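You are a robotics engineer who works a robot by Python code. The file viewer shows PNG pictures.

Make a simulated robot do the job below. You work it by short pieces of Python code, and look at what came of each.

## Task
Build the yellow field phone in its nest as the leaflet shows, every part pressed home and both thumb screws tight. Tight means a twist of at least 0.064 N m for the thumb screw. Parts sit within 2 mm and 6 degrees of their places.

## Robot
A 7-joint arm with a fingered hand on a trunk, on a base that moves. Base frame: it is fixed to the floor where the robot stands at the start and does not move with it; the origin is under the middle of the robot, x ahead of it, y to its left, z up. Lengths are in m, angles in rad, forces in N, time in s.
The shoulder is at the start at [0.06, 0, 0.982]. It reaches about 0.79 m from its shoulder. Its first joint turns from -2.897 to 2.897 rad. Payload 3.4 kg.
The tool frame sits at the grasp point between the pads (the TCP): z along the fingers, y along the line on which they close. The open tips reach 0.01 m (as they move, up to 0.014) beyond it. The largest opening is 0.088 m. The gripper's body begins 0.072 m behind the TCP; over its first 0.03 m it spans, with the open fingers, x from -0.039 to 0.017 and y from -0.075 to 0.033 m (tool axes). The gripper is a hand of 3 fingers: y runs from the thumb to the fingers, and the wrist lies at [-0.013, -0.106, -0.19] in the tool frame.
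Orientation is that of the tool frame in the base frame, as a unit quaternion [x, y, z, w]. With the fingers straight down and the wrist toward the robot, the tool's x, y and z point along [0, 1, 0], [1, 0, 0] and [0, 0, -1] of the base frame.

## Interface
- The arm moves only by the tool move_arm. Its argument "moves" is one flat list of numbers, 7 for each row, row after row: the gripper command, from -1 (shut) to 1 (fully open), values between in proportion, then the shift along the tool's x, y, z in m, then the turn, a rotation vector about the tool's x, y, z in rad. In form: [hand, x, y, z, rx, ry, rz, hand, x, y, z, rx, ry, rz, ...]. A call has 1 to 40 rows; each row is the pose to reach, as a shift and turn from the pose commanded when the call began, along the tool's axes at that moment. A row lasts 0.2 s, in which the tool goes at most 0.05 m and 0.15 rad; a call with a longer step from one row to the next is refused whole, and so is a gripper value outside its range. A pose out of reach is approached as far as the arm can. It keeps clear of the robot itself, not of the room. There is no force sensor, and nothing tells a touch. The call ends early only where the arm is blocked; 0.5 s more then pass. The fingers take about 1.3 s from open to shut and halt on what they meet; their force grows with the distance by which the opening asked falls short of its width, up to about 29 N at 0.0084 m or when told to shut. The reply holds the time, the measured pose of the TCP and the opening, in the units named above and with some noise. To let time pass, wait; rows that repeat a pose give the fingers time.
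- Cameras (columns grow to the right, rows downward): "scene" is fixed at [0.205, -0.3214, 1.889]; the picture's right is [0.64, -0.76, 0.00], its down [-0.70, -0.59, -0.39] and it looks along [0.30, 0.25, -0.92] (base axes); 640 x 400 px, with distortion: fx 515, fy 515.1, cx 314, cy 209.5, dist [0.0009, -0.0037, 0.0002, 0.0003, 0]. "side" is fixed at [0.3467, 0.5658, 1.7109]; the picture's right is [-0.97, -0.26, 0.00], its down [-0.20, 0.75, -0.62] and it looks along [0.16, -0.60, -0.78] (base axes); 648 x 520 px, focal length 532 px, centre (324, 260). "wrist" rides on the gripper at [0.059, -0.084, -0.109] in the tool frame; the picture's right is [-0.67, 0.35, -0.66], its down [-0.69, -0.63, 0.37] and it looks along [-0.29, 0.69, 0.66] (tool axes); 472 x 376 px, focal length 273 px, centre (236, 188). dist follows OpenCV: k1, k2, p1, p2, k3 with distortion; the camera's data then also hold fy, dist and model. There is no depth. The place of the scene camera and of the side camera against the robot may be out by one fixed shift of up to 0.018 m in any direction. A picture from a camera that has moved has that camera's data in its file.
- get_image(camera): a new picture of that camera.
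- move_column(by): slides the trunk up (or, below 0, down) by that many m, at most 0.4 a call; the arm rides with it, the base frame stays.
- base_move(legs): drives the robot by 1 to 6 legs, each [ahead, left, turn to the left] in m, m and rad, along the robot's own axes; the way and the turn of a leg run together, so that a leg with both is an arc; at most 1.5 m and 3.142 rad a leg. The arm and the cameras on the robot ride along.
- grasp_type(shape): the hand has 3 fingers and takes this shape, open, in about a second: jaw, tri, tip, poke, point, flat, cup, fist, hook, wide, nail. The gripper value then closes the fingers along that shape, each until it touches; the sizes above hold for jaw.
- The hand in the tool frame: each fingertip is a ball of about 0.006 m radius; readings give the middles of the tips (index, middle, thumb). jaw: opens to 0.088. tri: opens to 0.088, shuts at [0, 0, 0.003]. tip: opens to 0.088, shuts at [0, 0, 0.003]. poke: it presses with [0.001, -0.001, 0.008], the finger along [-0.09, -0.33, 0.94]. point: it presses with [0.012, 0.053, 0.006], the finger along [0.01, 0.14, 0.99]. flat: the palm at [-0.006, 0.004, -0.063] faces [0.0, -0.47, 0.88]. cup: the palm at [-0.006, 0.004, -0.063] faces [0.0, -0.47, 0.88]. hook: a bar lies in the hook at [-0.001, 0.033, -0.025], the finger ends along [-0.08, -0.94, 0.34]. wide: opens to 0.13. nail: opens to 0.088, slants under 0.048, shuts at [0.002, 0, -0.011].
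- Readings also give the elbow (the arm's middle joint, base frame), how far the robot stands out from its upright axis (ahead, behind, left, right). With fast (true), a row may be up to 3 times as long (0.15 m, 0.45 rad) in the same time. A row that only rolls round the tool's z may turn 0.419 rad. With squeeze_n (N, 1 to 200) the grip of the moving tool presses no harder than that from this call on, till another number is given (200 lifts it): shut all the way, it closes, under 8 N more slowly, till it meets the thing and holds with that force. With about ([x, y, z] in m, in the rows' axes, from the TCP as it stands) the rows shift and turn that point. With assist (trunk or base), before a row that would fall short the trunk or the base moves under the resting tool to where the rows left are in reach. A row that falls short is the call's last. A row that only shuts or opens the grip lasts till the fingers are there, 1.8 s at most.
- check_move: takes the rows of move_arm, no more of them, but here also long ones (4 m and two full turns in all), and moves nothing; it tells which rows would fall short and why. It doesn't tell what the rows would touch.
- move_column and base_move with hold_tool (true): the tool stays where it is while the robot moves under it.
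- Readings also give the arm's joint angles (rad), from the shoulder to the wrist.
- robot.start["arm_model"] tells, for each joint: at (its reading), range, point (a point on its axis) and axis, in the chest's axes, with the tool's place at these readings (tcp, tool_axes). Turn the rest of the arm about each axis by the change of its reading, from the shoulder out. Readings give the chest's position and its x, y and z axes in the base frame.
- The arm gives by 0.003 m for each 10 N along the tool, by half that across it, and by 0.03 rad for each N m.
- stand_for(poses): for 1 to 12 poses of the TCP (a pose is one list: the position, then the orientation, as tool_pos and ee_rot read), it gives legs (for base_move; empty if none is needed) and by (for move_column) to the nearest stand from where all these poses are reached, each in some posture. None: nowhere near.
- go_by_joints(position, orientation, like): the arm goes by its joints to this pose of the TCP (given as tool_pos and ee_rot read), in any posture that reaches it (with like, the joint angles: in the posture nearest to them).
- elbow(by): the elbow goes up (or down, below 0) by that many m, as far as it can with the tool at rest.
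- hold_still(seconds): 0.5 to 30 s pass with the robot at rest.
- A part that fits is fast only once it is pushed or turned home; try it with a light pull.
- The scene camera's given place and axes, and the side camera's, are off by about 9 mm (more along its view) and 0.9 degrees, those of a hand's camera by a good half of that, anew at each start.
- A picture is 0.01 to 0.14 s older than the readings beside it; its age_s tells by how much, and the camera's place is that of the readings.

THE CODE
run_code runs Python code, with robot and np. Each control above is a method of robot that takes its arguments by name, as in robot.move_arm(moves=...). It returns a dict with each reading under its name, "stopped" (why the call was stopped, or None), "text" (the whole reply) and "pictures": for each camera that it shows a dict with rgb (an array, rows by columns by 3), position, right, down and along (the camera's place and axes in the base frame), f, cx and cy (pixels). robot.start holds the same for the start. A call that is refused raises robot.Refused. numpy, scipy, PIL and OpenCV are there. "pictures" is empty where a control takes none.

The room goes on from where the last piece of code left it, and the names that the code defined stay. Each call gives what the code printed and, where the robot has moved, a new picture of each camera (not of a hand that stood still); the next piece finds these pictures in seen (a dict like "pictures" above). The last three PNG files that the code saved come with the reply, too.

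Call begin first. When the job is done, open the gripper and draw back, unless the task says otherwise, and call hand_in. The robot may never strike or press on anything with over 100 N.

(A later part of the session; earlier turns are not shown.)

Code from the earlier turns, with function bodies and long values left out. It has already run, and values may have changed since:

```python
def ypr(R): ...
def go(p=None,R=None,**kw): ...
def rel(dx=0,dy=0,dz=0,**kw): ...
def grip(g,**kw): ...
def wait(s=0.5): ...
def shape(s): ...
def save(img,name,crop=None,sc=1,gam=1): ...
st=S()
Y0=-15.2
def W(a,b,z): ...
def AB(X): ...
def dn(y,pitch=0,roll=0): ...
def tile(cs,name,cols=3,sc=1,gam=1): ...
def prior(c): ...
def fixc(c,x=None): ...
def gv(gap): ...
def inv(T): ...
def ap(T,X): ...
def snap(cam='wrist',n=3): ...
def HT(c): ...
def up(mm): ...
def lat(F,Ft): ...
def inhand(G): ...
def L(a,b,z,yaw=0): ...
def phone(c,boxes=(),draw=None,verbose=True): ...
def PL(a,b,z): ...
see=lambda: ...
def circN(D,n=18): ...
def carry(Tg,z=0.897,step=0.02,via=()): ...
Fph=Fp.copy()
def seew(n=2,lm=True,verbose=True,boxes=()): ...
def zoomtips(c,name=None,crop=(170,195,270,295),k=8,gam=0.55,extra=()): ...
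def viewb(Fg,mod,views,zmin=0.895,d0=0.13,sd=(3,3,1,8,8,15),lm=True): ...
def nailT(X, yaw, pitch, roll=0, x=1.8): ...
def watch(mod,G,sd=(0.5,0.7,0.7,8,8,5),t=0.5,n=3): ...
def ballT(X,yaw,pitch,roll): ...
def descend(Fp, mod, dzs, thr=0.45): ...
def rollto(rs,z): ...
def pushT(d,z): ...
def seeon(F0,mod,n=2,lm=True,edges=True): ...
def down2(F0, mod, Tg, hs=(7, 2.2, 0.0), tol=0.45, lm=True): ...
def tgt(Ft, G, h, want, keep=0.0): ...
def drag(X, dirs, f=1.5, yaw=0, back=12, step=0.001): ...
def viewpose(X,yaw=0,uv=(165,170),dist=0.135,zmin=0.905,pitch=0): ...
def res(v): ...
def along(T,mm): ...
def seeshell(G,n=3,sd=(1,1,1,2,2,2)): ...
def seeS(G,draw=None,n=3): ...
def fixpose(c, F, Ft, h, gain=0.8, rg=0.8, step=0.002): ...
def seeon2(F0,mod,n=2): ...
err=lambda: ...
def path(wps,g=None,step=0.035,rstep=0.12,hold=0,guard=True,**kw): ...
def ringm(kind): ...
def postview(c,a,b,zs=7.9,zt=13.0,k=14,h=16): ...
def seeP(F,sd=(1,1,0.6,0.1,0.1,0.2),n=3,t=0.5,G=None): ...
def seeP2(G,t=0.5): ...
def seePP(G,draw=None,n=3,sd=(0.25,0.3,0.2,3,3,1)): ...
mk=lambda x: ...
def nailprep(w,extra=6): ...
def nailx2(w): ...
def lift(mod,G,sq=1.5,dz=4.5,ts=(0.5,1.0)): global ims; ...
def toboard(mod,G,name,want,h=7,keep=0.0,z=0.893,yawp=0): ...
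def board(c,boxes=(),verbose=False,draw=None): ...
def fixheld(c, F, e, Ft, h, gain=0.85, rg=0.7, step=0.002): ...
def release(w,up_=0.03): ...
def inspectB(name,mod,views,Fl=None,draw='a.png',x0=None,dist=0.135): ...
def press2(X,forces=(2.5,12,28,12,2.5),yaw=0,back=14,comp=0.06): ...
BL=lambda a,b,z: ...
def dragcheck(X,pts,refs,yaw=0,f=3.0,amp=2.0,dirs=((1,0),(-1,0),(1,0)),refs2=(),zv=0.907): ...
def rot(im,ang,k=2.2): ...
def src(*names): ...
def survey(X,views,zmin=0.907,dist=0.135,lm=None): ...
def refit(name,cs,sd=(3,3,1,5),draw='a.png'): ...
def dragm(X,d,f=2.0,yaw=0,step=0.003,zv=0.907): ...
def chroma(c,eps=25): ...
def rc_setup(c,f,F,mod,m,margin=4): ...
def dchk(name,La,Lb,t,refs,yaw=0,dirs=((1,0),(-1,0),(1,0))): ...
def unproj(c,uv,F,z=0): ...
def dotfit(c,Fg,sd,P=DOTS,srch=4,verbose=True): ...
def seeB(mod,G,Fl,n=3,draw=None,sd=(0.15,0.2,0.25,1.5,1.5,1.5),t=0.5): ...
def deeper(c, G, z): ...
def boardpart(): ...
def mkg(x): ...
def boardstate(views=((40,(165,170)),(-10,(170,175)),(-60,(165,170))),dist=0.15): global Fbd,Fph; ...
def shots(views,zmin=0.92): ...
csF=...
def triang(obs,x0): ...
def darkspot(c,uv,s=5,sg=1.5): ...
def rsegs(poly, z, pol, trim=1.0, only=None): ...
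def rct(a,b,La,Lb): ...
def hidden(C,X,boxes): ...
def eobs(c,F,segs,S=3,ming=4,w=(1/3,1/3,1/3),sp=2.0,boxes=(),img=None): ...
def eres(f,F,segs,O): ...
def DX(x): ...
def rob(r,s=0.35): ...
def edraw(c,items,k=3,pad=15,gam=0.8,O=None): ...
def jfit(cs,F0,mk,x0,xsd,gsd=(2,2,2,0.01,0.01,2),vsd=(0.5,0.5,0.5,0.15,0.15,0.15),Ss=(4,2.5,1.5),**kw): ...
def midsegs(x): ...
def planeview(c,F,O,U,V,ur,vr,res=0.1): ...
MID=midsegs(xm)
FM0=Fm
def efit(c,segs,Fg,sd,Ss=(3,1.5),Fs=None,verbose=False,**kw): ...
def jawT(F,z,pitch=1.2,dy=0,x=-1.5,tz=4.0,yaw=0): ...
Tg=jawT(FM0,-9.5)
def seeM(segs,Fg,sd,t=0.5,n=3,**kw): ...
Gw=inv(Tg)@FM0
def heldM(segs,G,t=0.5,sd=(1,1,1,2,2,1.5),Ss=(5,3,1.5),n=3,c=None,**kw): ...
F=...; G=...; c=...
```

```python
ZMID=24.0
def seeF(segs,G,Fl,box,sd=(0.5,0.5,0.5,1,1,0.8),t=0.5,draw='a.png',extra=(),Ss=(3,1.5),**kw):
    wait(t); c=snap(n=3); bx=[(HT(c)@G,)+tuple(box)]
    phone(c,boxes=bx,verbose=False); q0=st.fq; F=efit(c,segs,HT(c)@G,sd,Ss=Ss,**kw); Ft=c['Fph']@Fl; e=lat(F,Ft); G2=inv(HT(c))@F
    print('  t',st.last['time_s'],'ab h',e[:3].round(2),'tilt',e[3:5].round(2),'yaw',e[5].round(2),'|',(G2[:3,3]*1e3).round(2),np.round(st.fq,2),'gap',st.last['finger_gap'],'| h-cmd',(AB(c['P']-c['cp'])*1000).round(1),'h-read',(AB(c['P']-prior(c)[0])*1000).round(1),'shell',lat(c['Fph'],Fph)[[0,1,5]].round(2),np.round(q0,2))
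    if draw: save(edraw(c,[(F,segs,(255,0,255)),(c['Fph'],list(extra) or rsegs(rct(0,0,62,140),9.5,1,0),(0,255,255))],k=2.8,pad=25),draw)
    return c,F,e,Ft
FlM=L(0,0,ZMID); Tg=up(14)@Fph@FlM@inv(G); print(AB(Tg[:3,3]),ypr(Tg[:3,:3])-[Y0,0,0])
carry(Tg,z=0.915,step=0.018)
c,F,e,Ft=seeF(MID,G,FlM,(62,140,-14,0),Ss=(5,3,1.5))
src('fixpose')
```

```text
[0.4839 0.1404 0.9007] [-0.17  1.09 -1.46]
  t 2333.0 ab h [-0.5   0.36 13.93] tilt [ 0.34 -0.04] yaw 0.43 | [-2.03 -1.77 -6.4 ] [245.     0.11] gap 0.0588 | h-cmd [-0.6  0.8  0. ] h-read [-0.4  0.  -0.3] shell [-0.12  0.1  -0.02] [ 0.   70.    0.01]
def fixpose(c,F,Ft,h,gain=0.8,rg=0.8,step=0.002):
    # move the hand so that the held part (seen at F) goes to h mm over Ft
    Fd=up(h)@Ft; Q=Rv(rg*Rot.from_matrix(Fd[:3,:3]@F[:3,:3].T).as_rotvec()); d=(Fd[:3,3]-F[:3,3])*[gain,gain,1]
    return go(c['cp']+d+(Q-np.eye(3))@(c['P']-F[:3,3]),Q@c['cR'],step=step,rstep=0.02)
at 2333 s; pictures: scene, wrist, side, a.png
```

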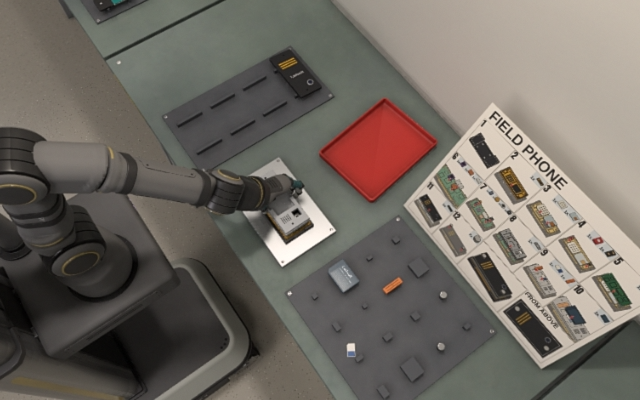

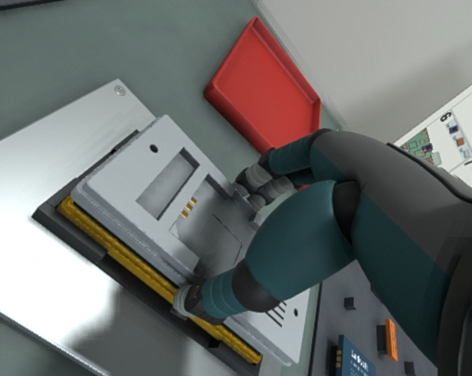

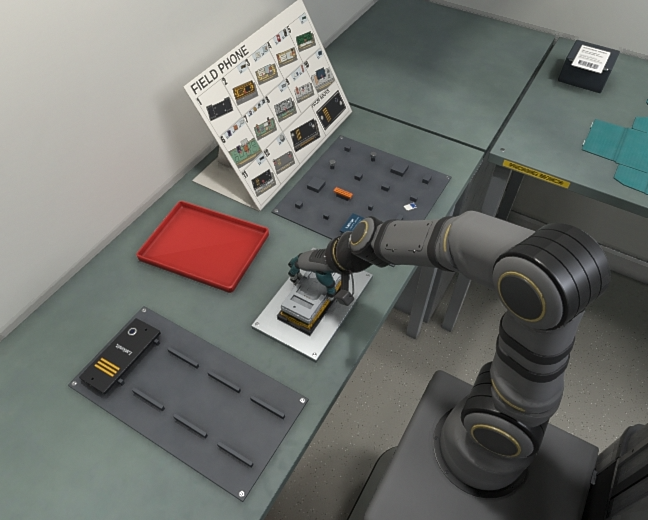

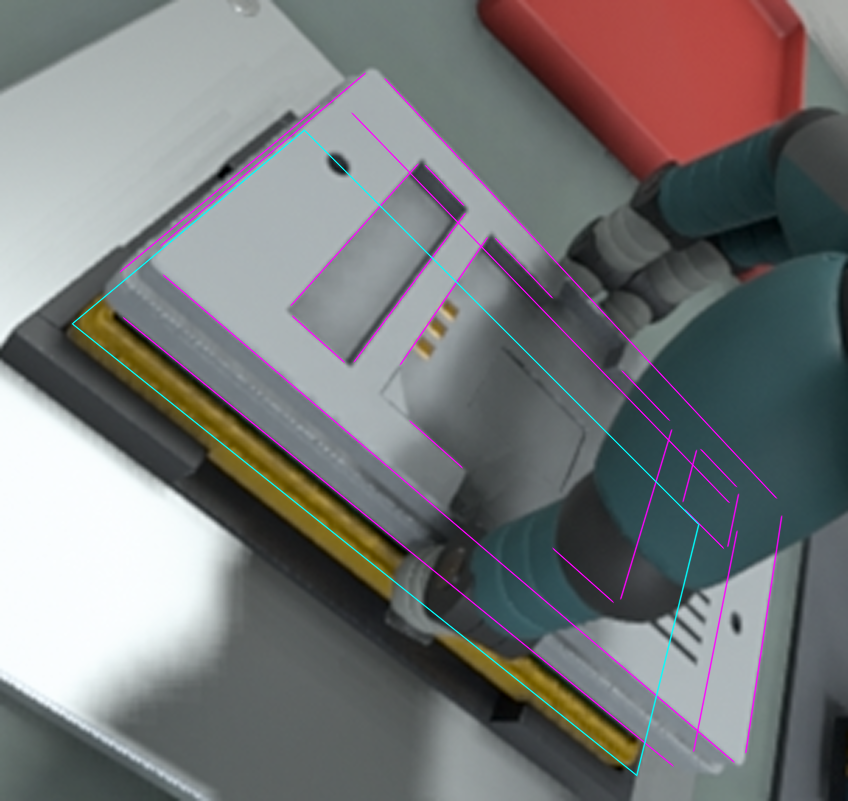

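```python
for h in (10,7,7,4.5,3):
    fixpose(c,F,Ft,h,gain=0.7,rg=0.7); c,F,e,Ft=seeF(MID,inv(HT(c))@F,FlM,(62,140,-14,0))
    if abs(e[2]-h)>1.2 or np.abs(e[3:5]).max()>1.2: print('halt'); break
```

```text
t 2334.2 ab h [ 0.42 -0.01 10.51] tilt [ 0.17 -0.22] yaw -0.02 | [-2.07 -1.62 -6.27] [245.    0.1] gap 0.0588 | h-cmd [-0.2  0.7  0.7] h-read [-0.5 -0.3 -0.6] shell [-0.11  0.   -0.02] [ 0.   69.    0.02]
  t 2335.4 ab h [ 0.66 -0.27  7.01] tilt [-0.17 -0.09] yaw -0.69 | [-2.03 -1.38 -5.96] [232.     0.14] gap 0.0581 | h-cmd [0.1 0.3 1. ] h-read [-0.  -0.3  0.6] shell [-0.11  0.   -0.05] [ 0.   64.    0.02]
  t 2336.4 ab h [ 0.25 -0.25  6.73] tilt [0.32 0.08] yaw -0.04 | [-2.36 -1.48 -6.1 ] [212.     0.13] gap 0.0579 | h-cmd [0.2 0.5 0.6] h-read [ 0.3 -0.6  0.1] shell [-0.16  0.   -0.06] [ 0.   64.    0.03]
  t 2337.7 ab h [-0.41  0.31  4.08] tilt [0.37 0.03] yaw 0.05 | [-2.37 -1.45 -6.1 ] [249.     0.11] gap 0.0579 | h-cmd [-0.3  0.9  0.1] h-read [-0.6 -0.2 -0.3] shell [-0.16  0.   -0.05] [ 0.   50.    0.02]
  t 2338.8 ab h [ 0.11 -0.15  2.96] tilt [0.32 0.17] yaw 1.55 | [-2.64 -1.38 -6.32] [234.     0.22] gap 0.0581 | h-cmd [-0.2  0.9 -0.1] h-read [-0.1 -0.   0.5] shell [-0.17  0.   -0.06] [ 0.   52.    0.02]
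at 2339 s; pictures: scene, wrist, side, a.png
```

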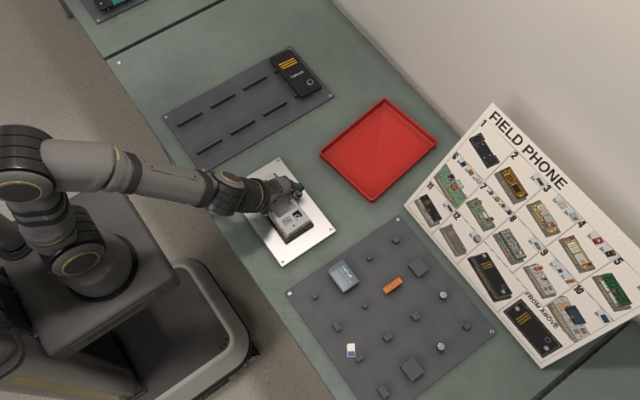

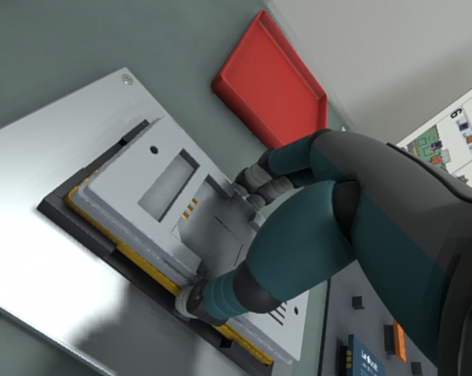

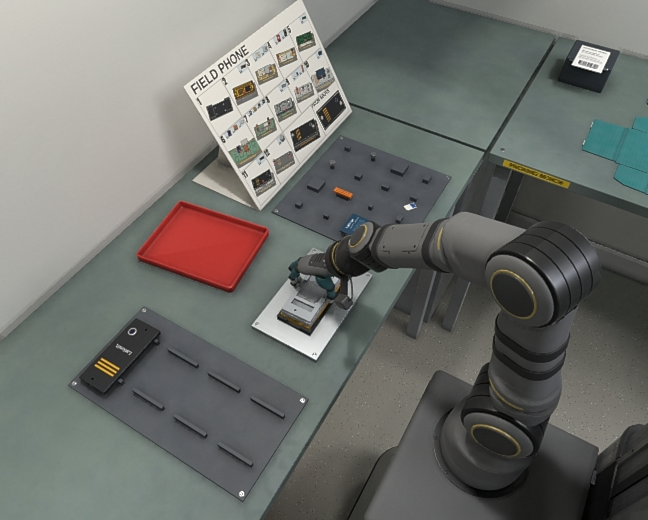

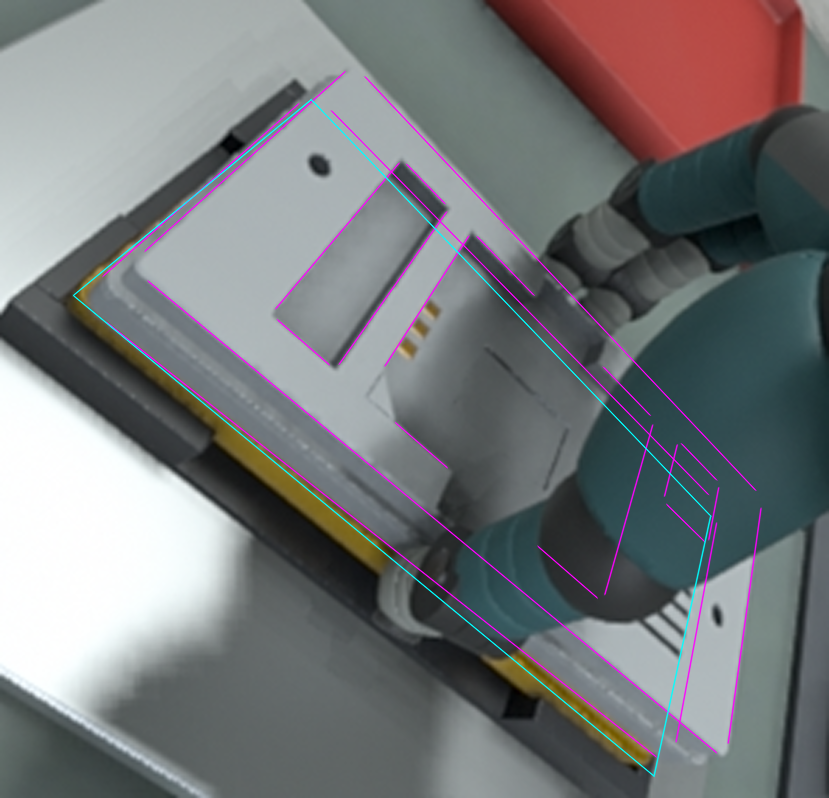

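```python
for k in range(2):
    c,F,e,Ft=seeF(MID,inv(HT(c))@F,FlM,(62,140,-14,0)); G=inv(HT(c))@F; print('   in-hand yaw %.2f'%np.degrees(np.arctan2(G[0,0],G[1,0])),inhand(G),'hand yaw',(ypr(HT(c)[:3,:3])-ypr(c['cR'])).round(2),(c['tips']*1e3).round(1).tolist())
```

```text
t 2339.3 ab h [-0.    0.3   2.91] tilt [ 0.44 -0.06] yaw 0.64 | [-2.16 -1.51 -6.24] [250.     0.17] gap 0.0578 | h-cmd [-0.1  0.9 -0.1] h-read [-0.1  0.   0.5] shell [-0.17  0.   -0.05] [ 0.   50.    0.01]
   in-hand yaw 0.31 in hand xyz [-2.16 -1.51 -6.24] tilt about y 2.4 about x 1.0 hand yaw [-0.03  0.2   0.2 ] [[5.0, 32.3, 3.4], [-9.2, 33.0, 4.1], [0.1, -37.6, 3.1]]
  t 2339.8 ab h [-0.02  0.32  2.88] tilt [ 0.42 -0.06] yaw 0.62 | [-2.15 -1.5  -6.22] [250.     0.16] gap 0.0578 | h-cmd [-0.2  0.9 -0.1] h-read [-0.1  0.   0.5] shell [-0.17  0.   -0.05] [ 0.   50.    0.01]
   in-hand yaw 0.29 in hand xyz [-2.15 -1.5  -6.22] tilt about y 2.4 about x 1.0 hand yaw [-0.03  0.19  0.2 ] [[5.0, 32.3, 3.4], [-9.2, 33.0, 4.1], [0.1, -37.6, 3.1]]
at 2340 s; pictures: scene, wrist, side, a.png
```

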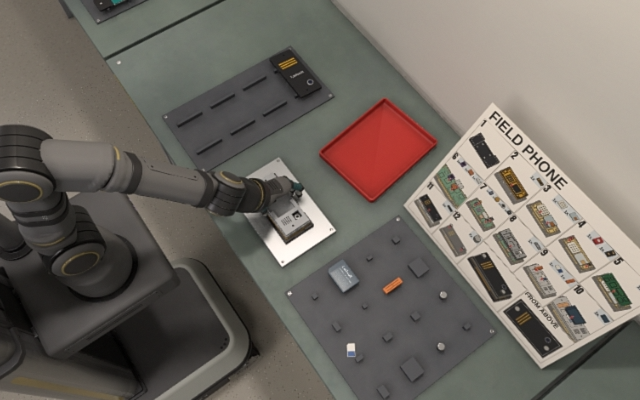

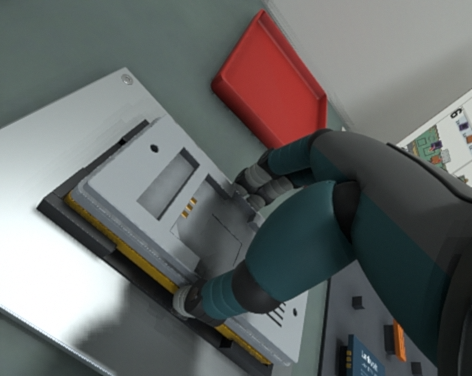

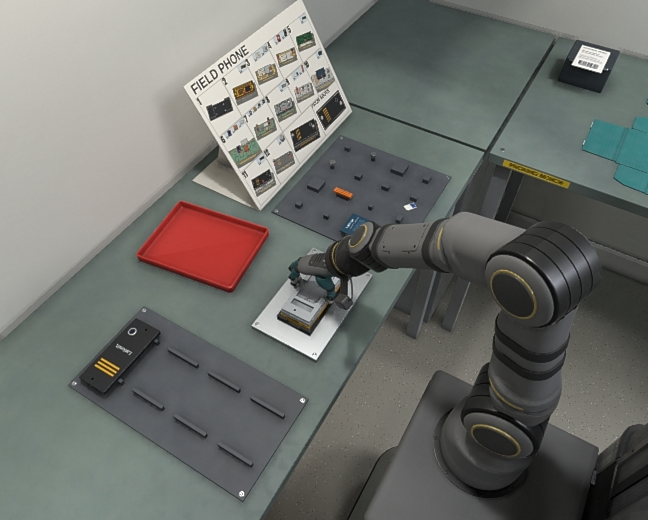

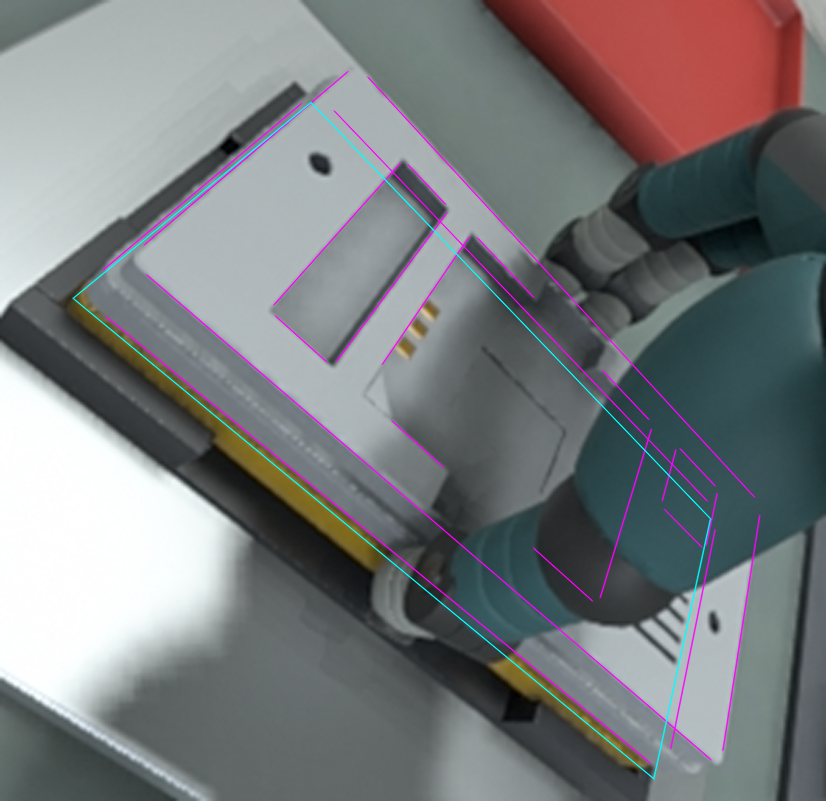

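```python
for h in (2.0,0.7,-0.5):
    fixpose(c,F,Ft,h,gain=0.6,rg=0.5); c,F,e,Ft=seeF(MID,inv(HT(c))@F,FlM,(62,140,-14,0))
    if abs(e[2]-h)>0.9 or np.abs(e[3:5]).max()>1.0: print('halt'); break
```

```text
t 2340.7 ab h [0.18 0.05 3.02] tilt [-0.03  0.35] yaw 0.56 | [-2.14 -1.6  -6.29] [250.     0.19] gap 0.0578 | h-cmd [0.1 0.8 0.9] h-read [-0.5  0.2 -0.1] shell [-0.13  0.   -0.02] [ 0.   50.    0.01]
halt
at 2341 s; pictures: scene, wrist, side, a.png
```

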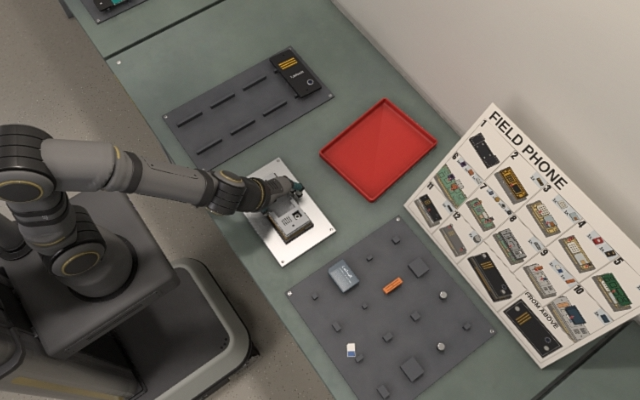

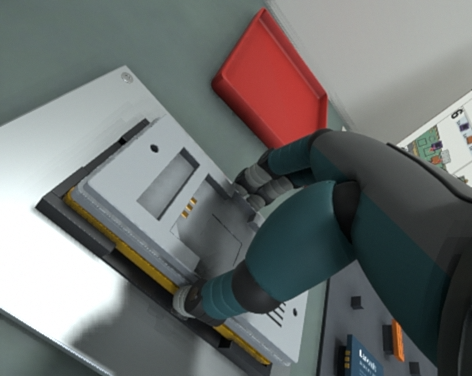

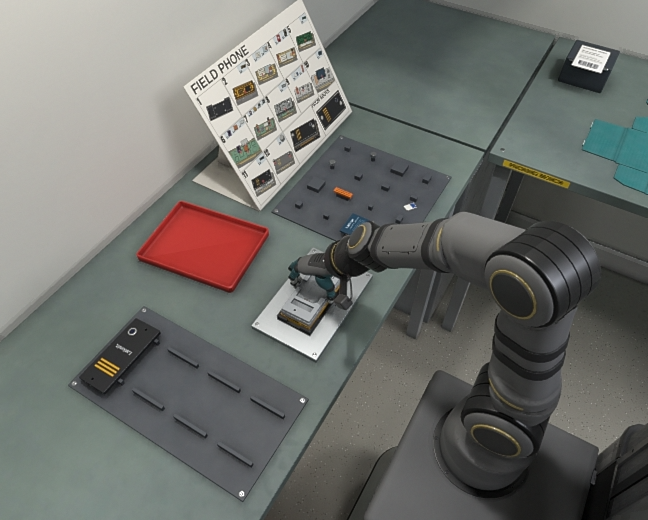

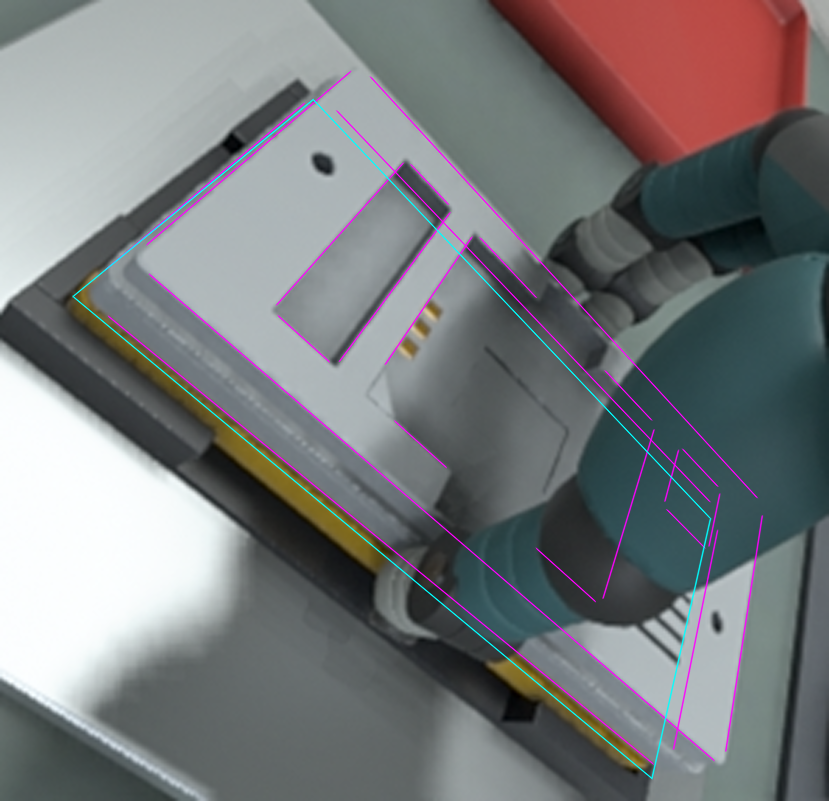

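```python
fixpose(c,F,Ft,3.0,gain=0.6,rg=1.0); c,F,e,Ft=seeF(MID,inv(HT(c))@F,FlM,(62,140,-14,0))
fixpose(c,F,Ft,e[2]-1.0,gain=0.6,rg=0.6); c,F,e,Ft=seeF(MID,inv(HT(c))@F,FlM,(62,140,-14,0))
```

```text
t 2342.0 ab h [-0.06  0.46  2.82] tilt [-1.85 -0.56] yaw -0.92 | [-1.26 -1.62 -6.54] [246.     0.19] gap 0.0571 | h-cmd [-0.   0.3  0.5] h-read [-0.3 -0.5 -0.3] shell [-0.18  0.   -0.05] [ 0.   49.    0.01]
  t 2343.3 ab h [-0.71  0.9   3.12] tilt [ 0.91 -0.75] yaw 1.12 | [-1.29 -2.33 -8.4 ] [223.    0.2] gap 0.0575 | h-cmd [ 0.1  1.  -0.1] h-read [-0.6 -0.4  0.3] shell [-0.15  0.   -0.04] [ 0.   50.    0.01]
at 2343 s; pictures: scene, wrist, side, a.png
```

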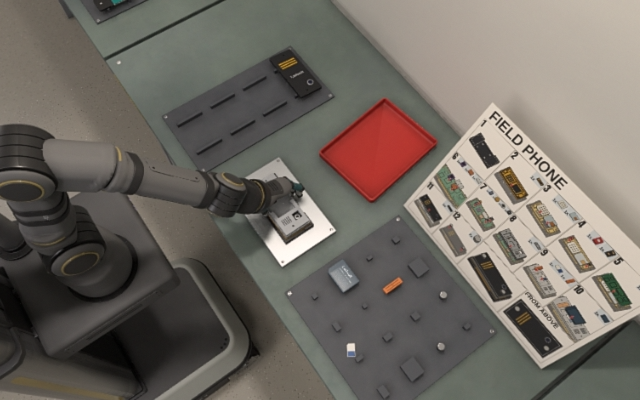

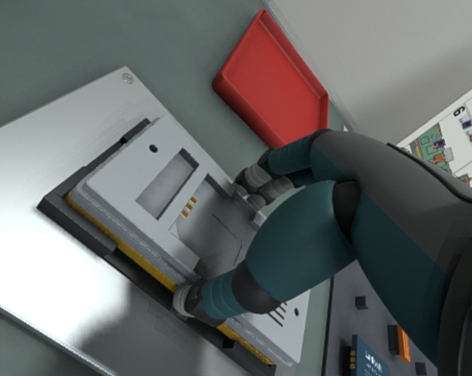

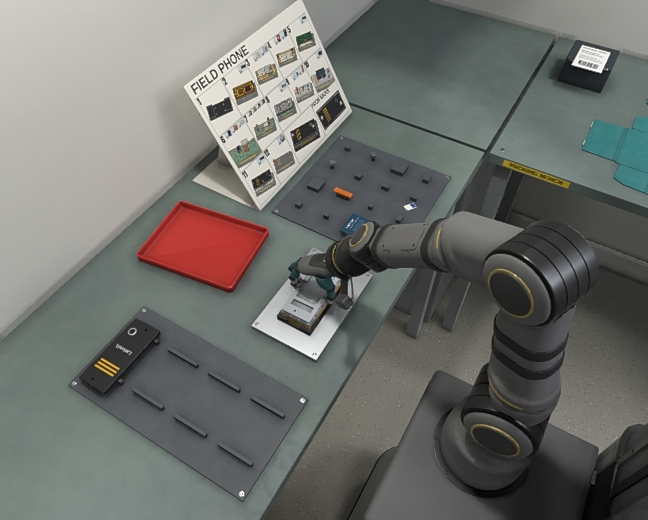

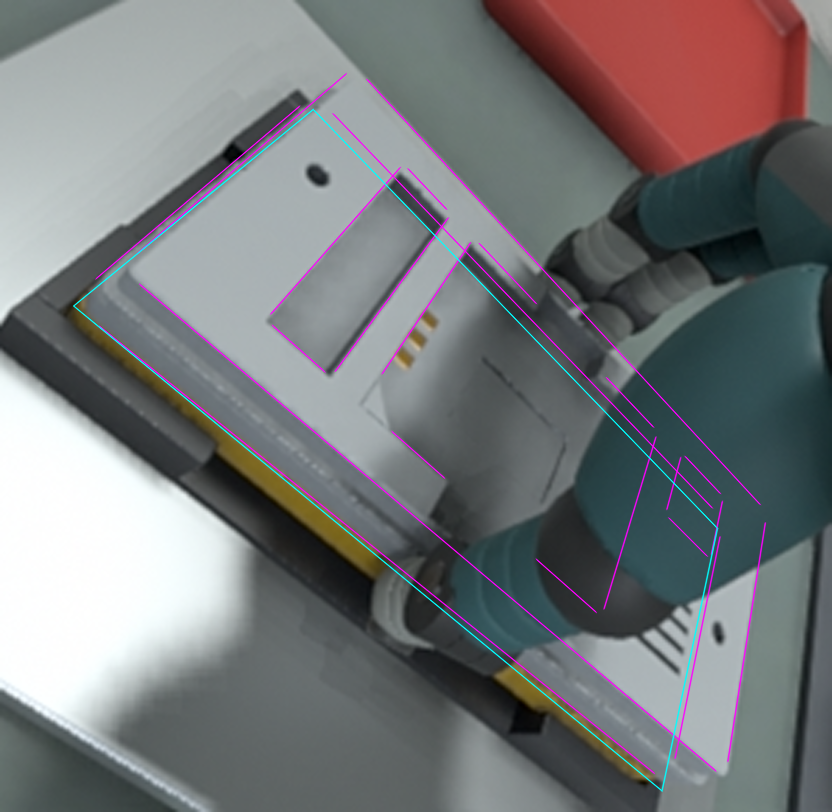

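```python
def refitF(c,segs,Fs,Fl):
    best=None
    for F_ in Fs:
        F=efit(c,segs,F_,(1.5,1.5,1.5,3,3,2),Ss=(5,3,2,1.5)); r=eres(fixc(c),F,segs,st.O); sc=(np.abs(r)<0.3).sum(); print('   ',lat(F,c['Fph']@Fl).round(2),sc)
        if best is None or sc>best[0]: best=(sc,F)
    return best[1]
F=refitF(c,MID,[F,up(3)@Ft,up(1.5)@Ft,Ft],FlM); e=lat(F,Ft); print(inhand(inv(HT(c))@F))
save(edraw(c,[(F,MID,(255,0,255))],k=2.8,pad=25),'a.png')
```

```text
[-1.16  1.14  3.73  1.29 -0.23  1.36] 127
    [-1.15  1.13  3.72  1.28 -0.24  1.35] 130
    [-1.14  1.13  3.7   1.27 -0.25  1.35] 128
    [-1.12  1.12  3.68  1.26 -0.27  1.34] 130
in hand xyz [-1.07 -2.75 -9.01] tilt about y 2.9 about x 0.8
at 2343 s; pictures: a.png
```

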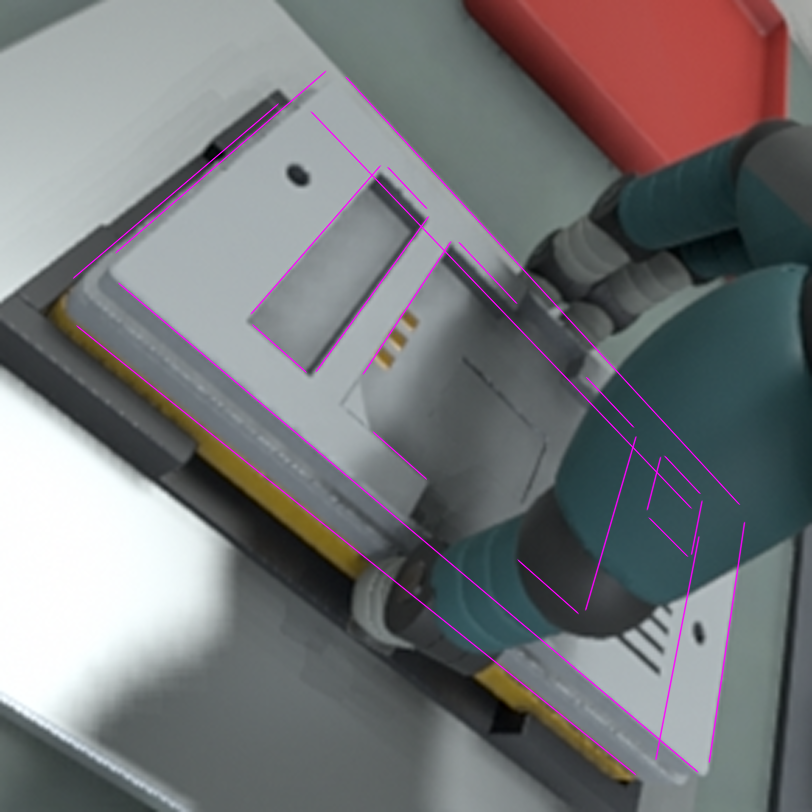

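```python
def holesegs(x): return rsegs(circN(x[4],10)+x[0:2],0,-1,0.1)+rsegs(circN(x[4],10)+x[2:4],0,-1,0.1)
def grill(x): return sum([[s for s in rsegs(rct(x[0]+i*x[1],x[2],x[4],x[3]),0,-1,0.2) if abs(s[0][1]-s[1][1])>3] for i in range(5)],[])
xh,F_,_,_=jfit(csF,FM0,lambda x:MID+holesegs(x[:5])+grill(x[5:]),[6,59.5,-6,-59,4,-19.5,4.1,-43,12,1.4],[1]*8+[0.01,0.5],gsd=(0.1,0.1,0.1,0.01,0.01,0.05),Ss=(2,1.5))
keep=[s for s in MID if not ((s[0][0]>28 and s[1][0]>28) or (s[0][1]>66 and s[1][1]>66))]
MID2=keep+holesegs(xh[:5])*2+grill(xh[5:])
F=refitF(c,MID2,[F,up(3)@Ft,up(1.5)@Ft,Ft],FlM); e=lat(F,Ft); print(inhand(inv(HT(c))@F))
save(edraw(c,[(F,MID2,(255,0,255))],k=2.8,pad=25),'a.png')
```

```text
x [  6.07  59.98  -5.85 -58.99   3.92 -18.95   4.01 -43.    12.     1.68] n 2621 mad 0.11 views [[0.0, 0.5, -0.5], [0.6, 0.3, -0.2], [-0.2, -0.6, 0.2], [0.2, -0.5, 0.2], [-0.4, 0.8, -0.2], [0.0, -0.2, 0.1]]
abz [618.61 408.59 880.2 ] yaw -0.32 tilt(about b,a) 0.00 -0.00
    [-0.31  0.41  1.64  0.08  0.7   0.66] 189
    [-0.28  0.4   1.61  0.06  0.67  0.65] 189
    [-0.26  0.39  1.58  0.04  0.65  0.64] 191
    [-0.24  0.39  1.56  0.02  0.63  0.63] 191
in hand xyz [-1.75 -1.91 -6.84] tilt about y 1.6 about x 1.7
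at 2343 s; pictures: a.png
```

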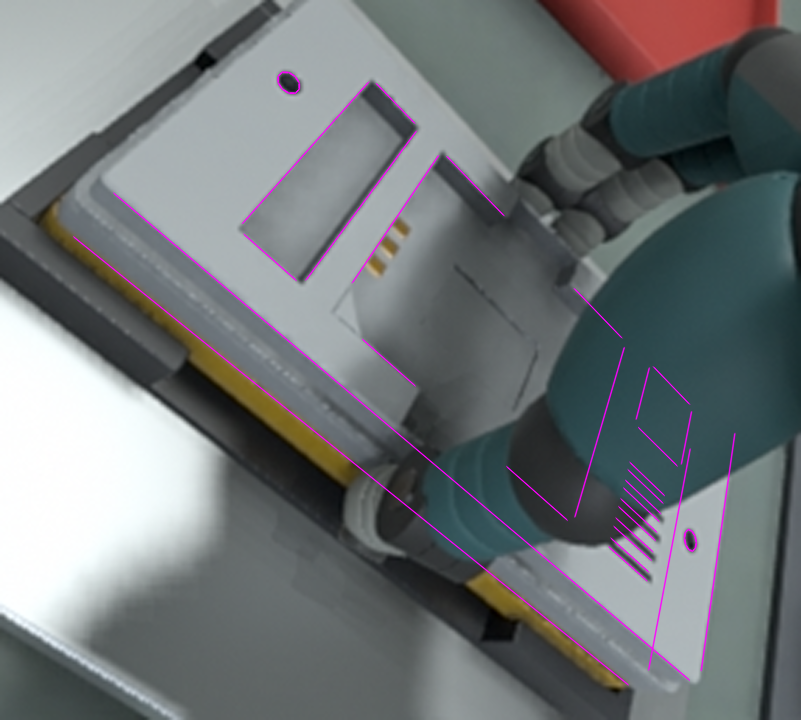

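```python
for dh in (1.1,1.1):
    fixpose(c,F,Ft,e[2]-dh,gain=0.5,rg=0.5); c,F,e,Ft=seeF(MID2,inv(HT(c))@F,FlM,(62,140,-14,0),sd=(0.8,0.8,0.8,2,2,1),Ss=(4,2,1.5))
```

```text
t 2344.3 ab h [-0.87 -0.58  1.76] tilt [0.46 1.31] yaw 0.36 | [-1.68 -2.34 -7.26] [262.     0.19] gap 0.0575 | h-cmd [-0.3  0.2  0.8] h-read [-0.6  0.1  0.2] shell [-0.15  0.   -0.03] [ 0.   48.    0.01]
  t 2345.5 ab h [-0.59  0.05  0.54] tilt [ 0.56 -0.14] yaw 0.19 | [-1.41 -2.19 -6.9 ] [255.     0.15] gap 0.0601 | h-cmd [-1.   0.3  1. ] h-read [-0.1 -0.3  0.2] shell [-0.52  0.   -0.24] [ 0.   51.    0.02]
at 2346 s; pictures: scene, wrist, side, a.png
```

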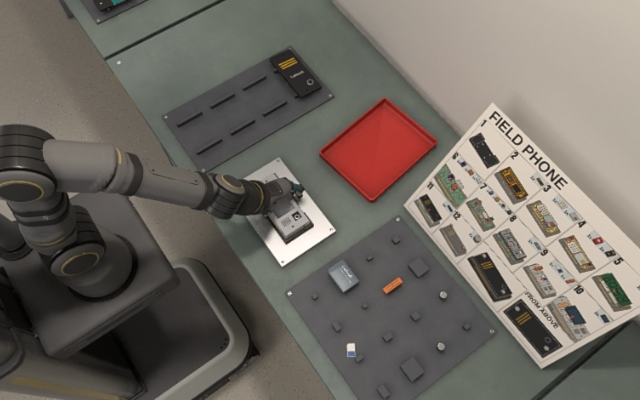

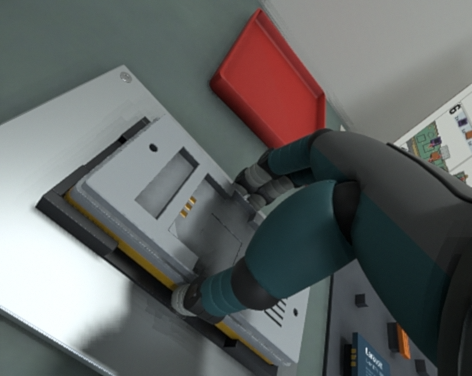

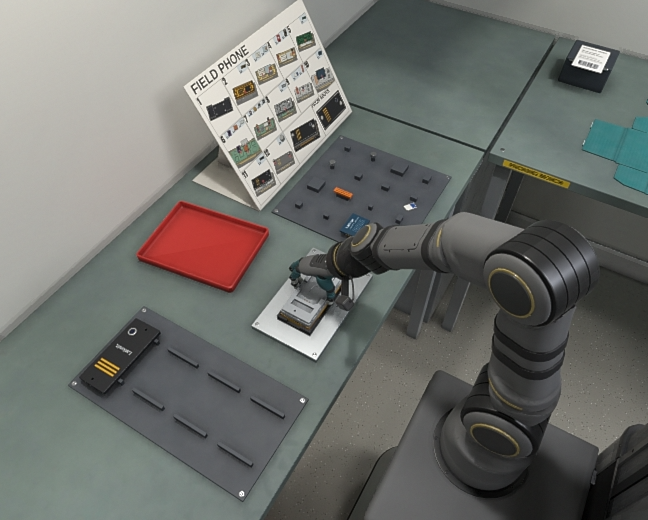

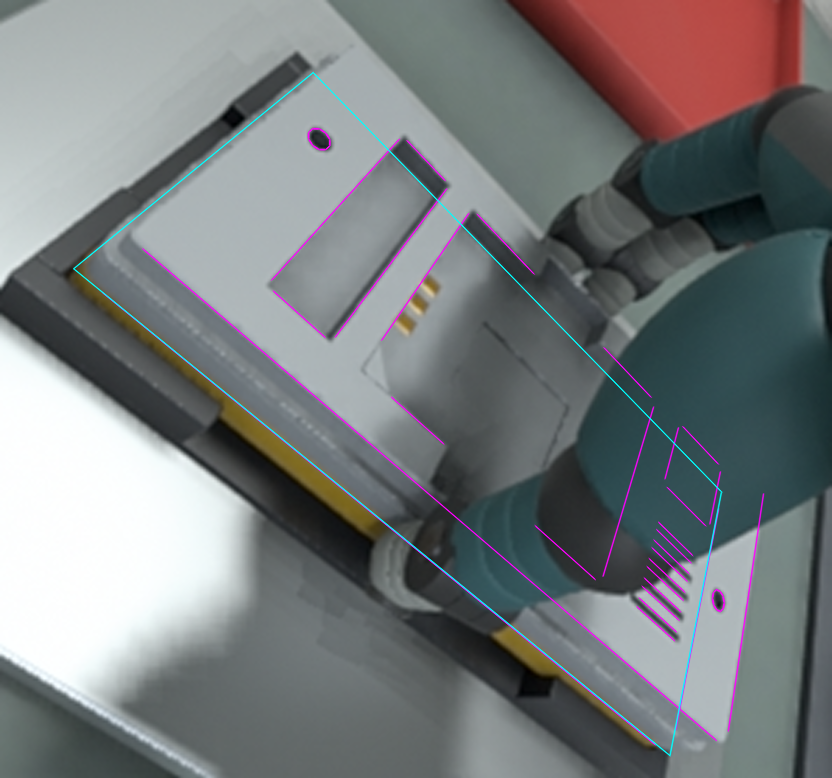

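```python
go(st.p+W(0.0007,0,-0.0012),step=0.002); c,F,e,Ft=seeF(MID2,inv(HT(c))@F,FlM,(62,140,-14,0),sd=(0.8,0.8,0.8,2,2,1),Ss=(4,2,1.5))
grip(gv(0.074),squeeze_n=200); wait(0.5); rel(dz=0.012,step=0.003); rel(dz=0.025,step=0.01)
st.ph_h=25; st.ph_top=0.895
shape('poke'); grip(-1,squeeze_n=200)
def lookP(views,z=20,zmin=0.925,dist=0.17,boxes=()):
    cs=[]
    for ab,y,uv in views:
        try:
            p=viewpose(PL(ab[0],ab[1],z),y,uv,dist,zmin=zmin); path([(np.r_[st.p[:2],max(st.p[2],zmin)],st.R),(p,dn(y))]); wait(0.5); c=snap(n=3); phone(c,boxes=boxes,verbose=False); cs.append(c)
        except RuntimeError as e_: print('skip',y,str(e_)[:100])
    return cs
cs=lookP([((0,0),50,(150,170)),((0,0),0,(160,150)),((0,0),-50,(170,130)),((0,0),-95,(150,160))],boxes=[(Fph@FlM,62,140,-14,0)])
_,F,Fvs,Os=jfit(cs,Fph@FlM,lambda x:MID2,[],[],gsd=(2,2,2,2,2,2),vsd=(0.2,0.2,0.2,0.05,0.05,0.05)); print(lat(F,Fph).round(2))
tile([edraw(c,[(F_,MID2,(255,0,255))],k=2.4,pad=30) for c,F_ in zip(cs,Fvs)],'b.png',cols=2)
```

```text
t 2346.5 ab h [-0.06  0.61 -0.43] tilt [0.5  0.81] yaw 0.07 | [-1.24 -2.59 -7.4 ] [255.    0.2] gap 0.0598 | h-cmd [-0.7  0.7  0.8] h-read [-0.2 -0.5  0.1] shell [-0.5   0.   -0.22] [ 0.   51.    0.02]
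fitpart: nothing seen
x [] n 1420 mad 0.19 views [[-0.3, -0.0, -0.1], [-0.2, 0.0, -0.1], [0.1, 0.1, 0.3], [0.4, -0.1, -0.1]]
abz [481.92 139.08 892.26] yaw -0.85 tilt(about b,a) 0.45 -0.04
[-0.09  0.23 23.06 -0.04  0.45 -0.54]
at 2366 s; pictures: scene, wrist, side, a.png, b.png
```

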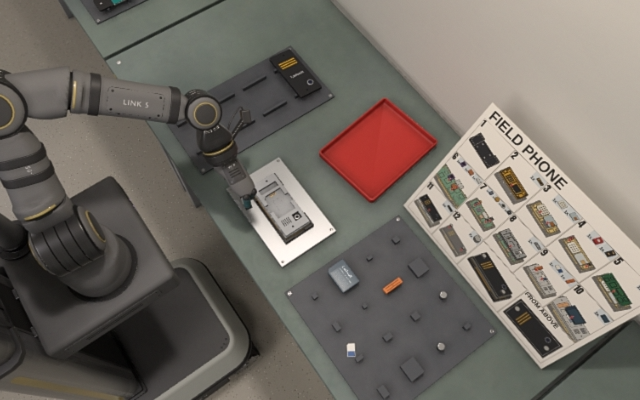

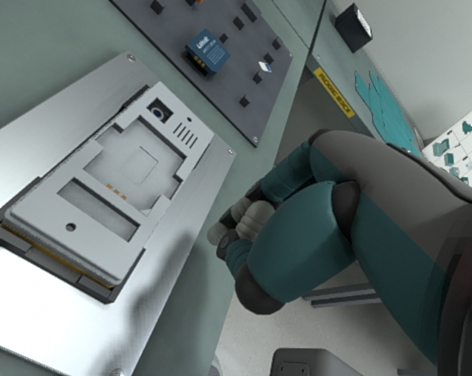

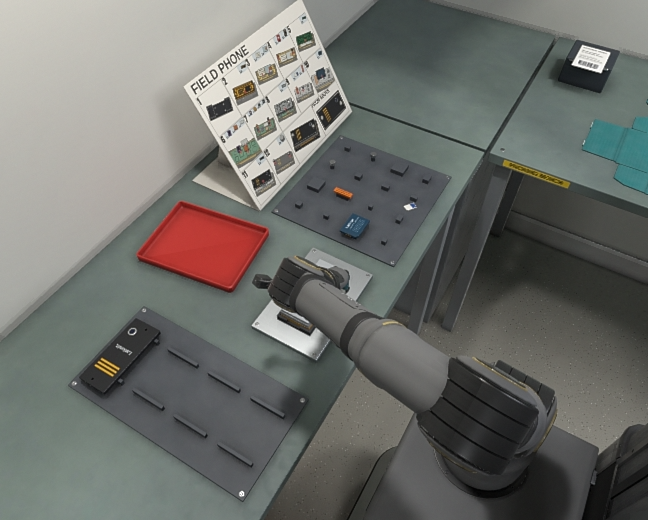

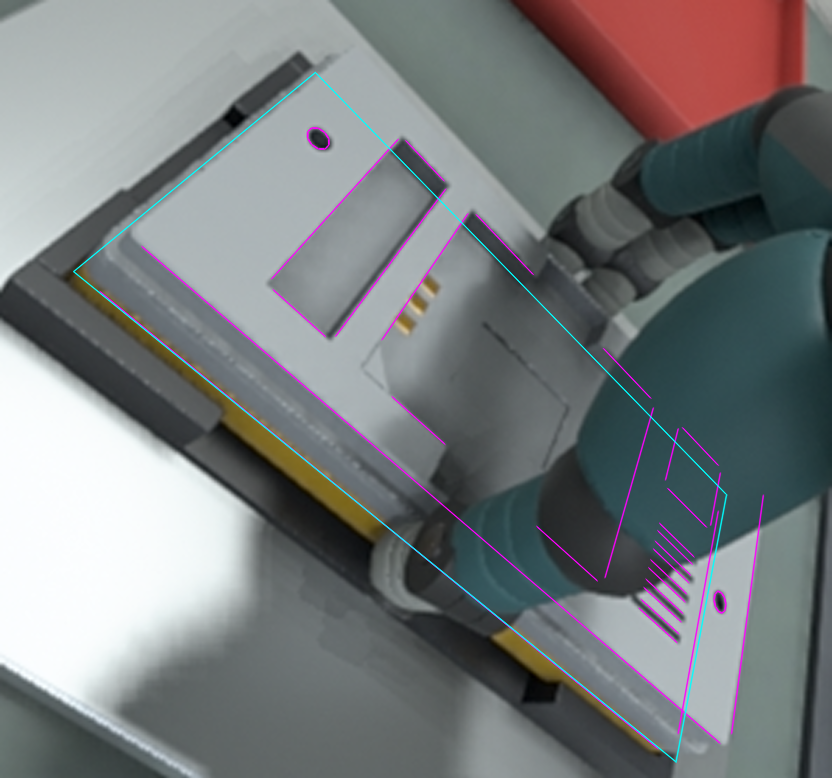

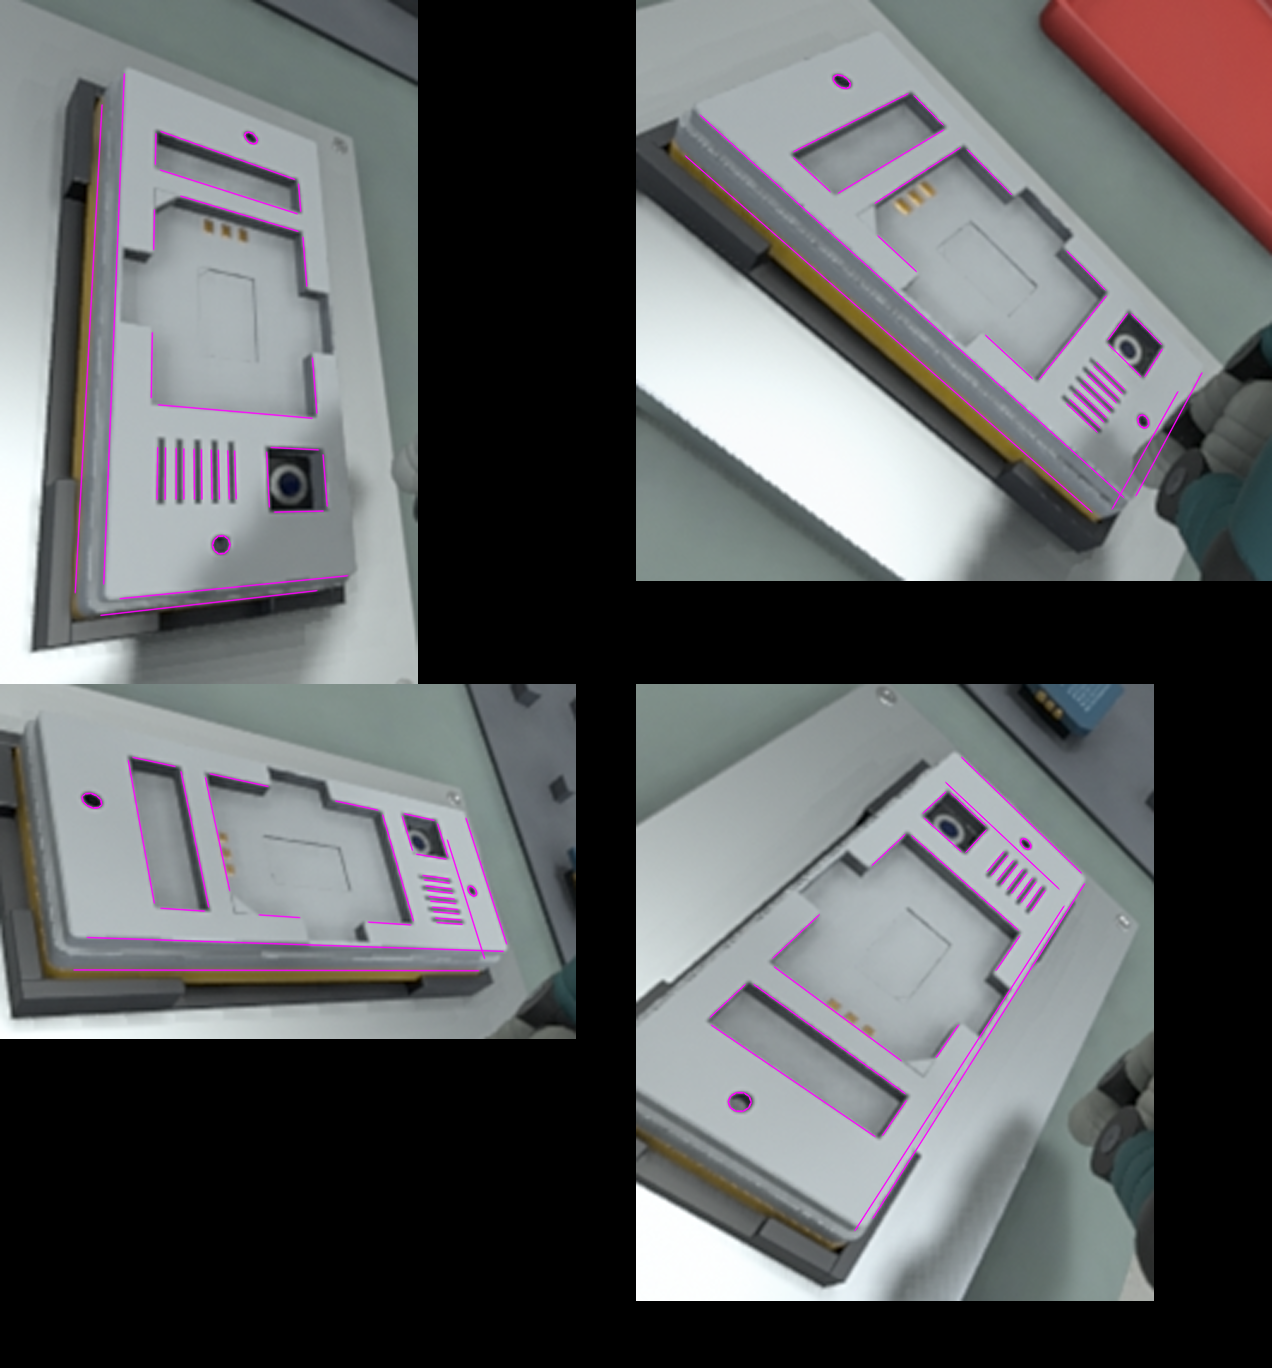

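```python
Fmd=F
def ML(a,b,z=0): return ap(Fmd,np.array([a,b,z])/1e3)
go(np.r_[st.p[:2],0.93])
for ab in ((0,34.5),(0,-32),(-6,58),(5,-58)):
    print(ab); out=press2(ML(*ab),forces=(2.5,14,28,12),yaw=0)
```

```text
(0, 34.5)
  tip [ 0.36 34.4  23.67] force 4.7 [2.2 0.1 2.2]
  tip [ 0.52 34.19 23.03] force 14.0 [ 2.4 -1.6  1.9]
  tip [ 0.26 34.2  23.46] force 29.4 [2.  0.1 2.1]
  tip [-1.47 34.51 24.06] force 15.5 [1.5 1.3 2.9]
(0, -32)
  tip [ -0.26 -31.85  23.91] force 5.3 [ 2.1 -0.1  1.9]
  tip [ -0.64 -31.57  23.45] force 15.3 [1.9 0.2 2.6]
fitpart: nothing seen
  tip [ -0.55 -31.62  23.77] force 30.3 [ 1.3 -0.5  1.1]
fitpart: nothing seen
  tip [ -1.55 -31.63  24.06] force 15.3 [1.8 0.4 3.5]
(-6, 58)
fitpart: nothing seen
fitpart: nothing seen
  tip [-5.06 58.09 23.67] force 4.6 [2.7 0.4 2.7]
fitpart: nothing seen
  tip [-5.49 58.43 23.19] force 14.4 [ 1.8 -0.3  2. ]
fitpart: nothing seen
  tip [-5.54 58.25 23.49] force 29.4 [ 1.8 -0.3  2. ]
fitpart: nothing seen
  tip [-6.12 58.48 23.28] force 12.8 [2.2 0.1 4.1]
(5, -58)
  tip [  4.34 -58.28  23.99] force 5.6 [2.6 0.4 3. ]
  tip [  3.96 -57.99  23.74] force 16.3 [ 1.8 -0.1  0.7]
fitpart: nothing seen
  tip [  4.28 -58.1   23.59] force 29.8 [2.  0.  1.7]
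  tip [  3.65 -57.99  23.96] force 15.0 [1.7 0.8 3.7]
at 2413 s; pictures: scene, wrist, side
```

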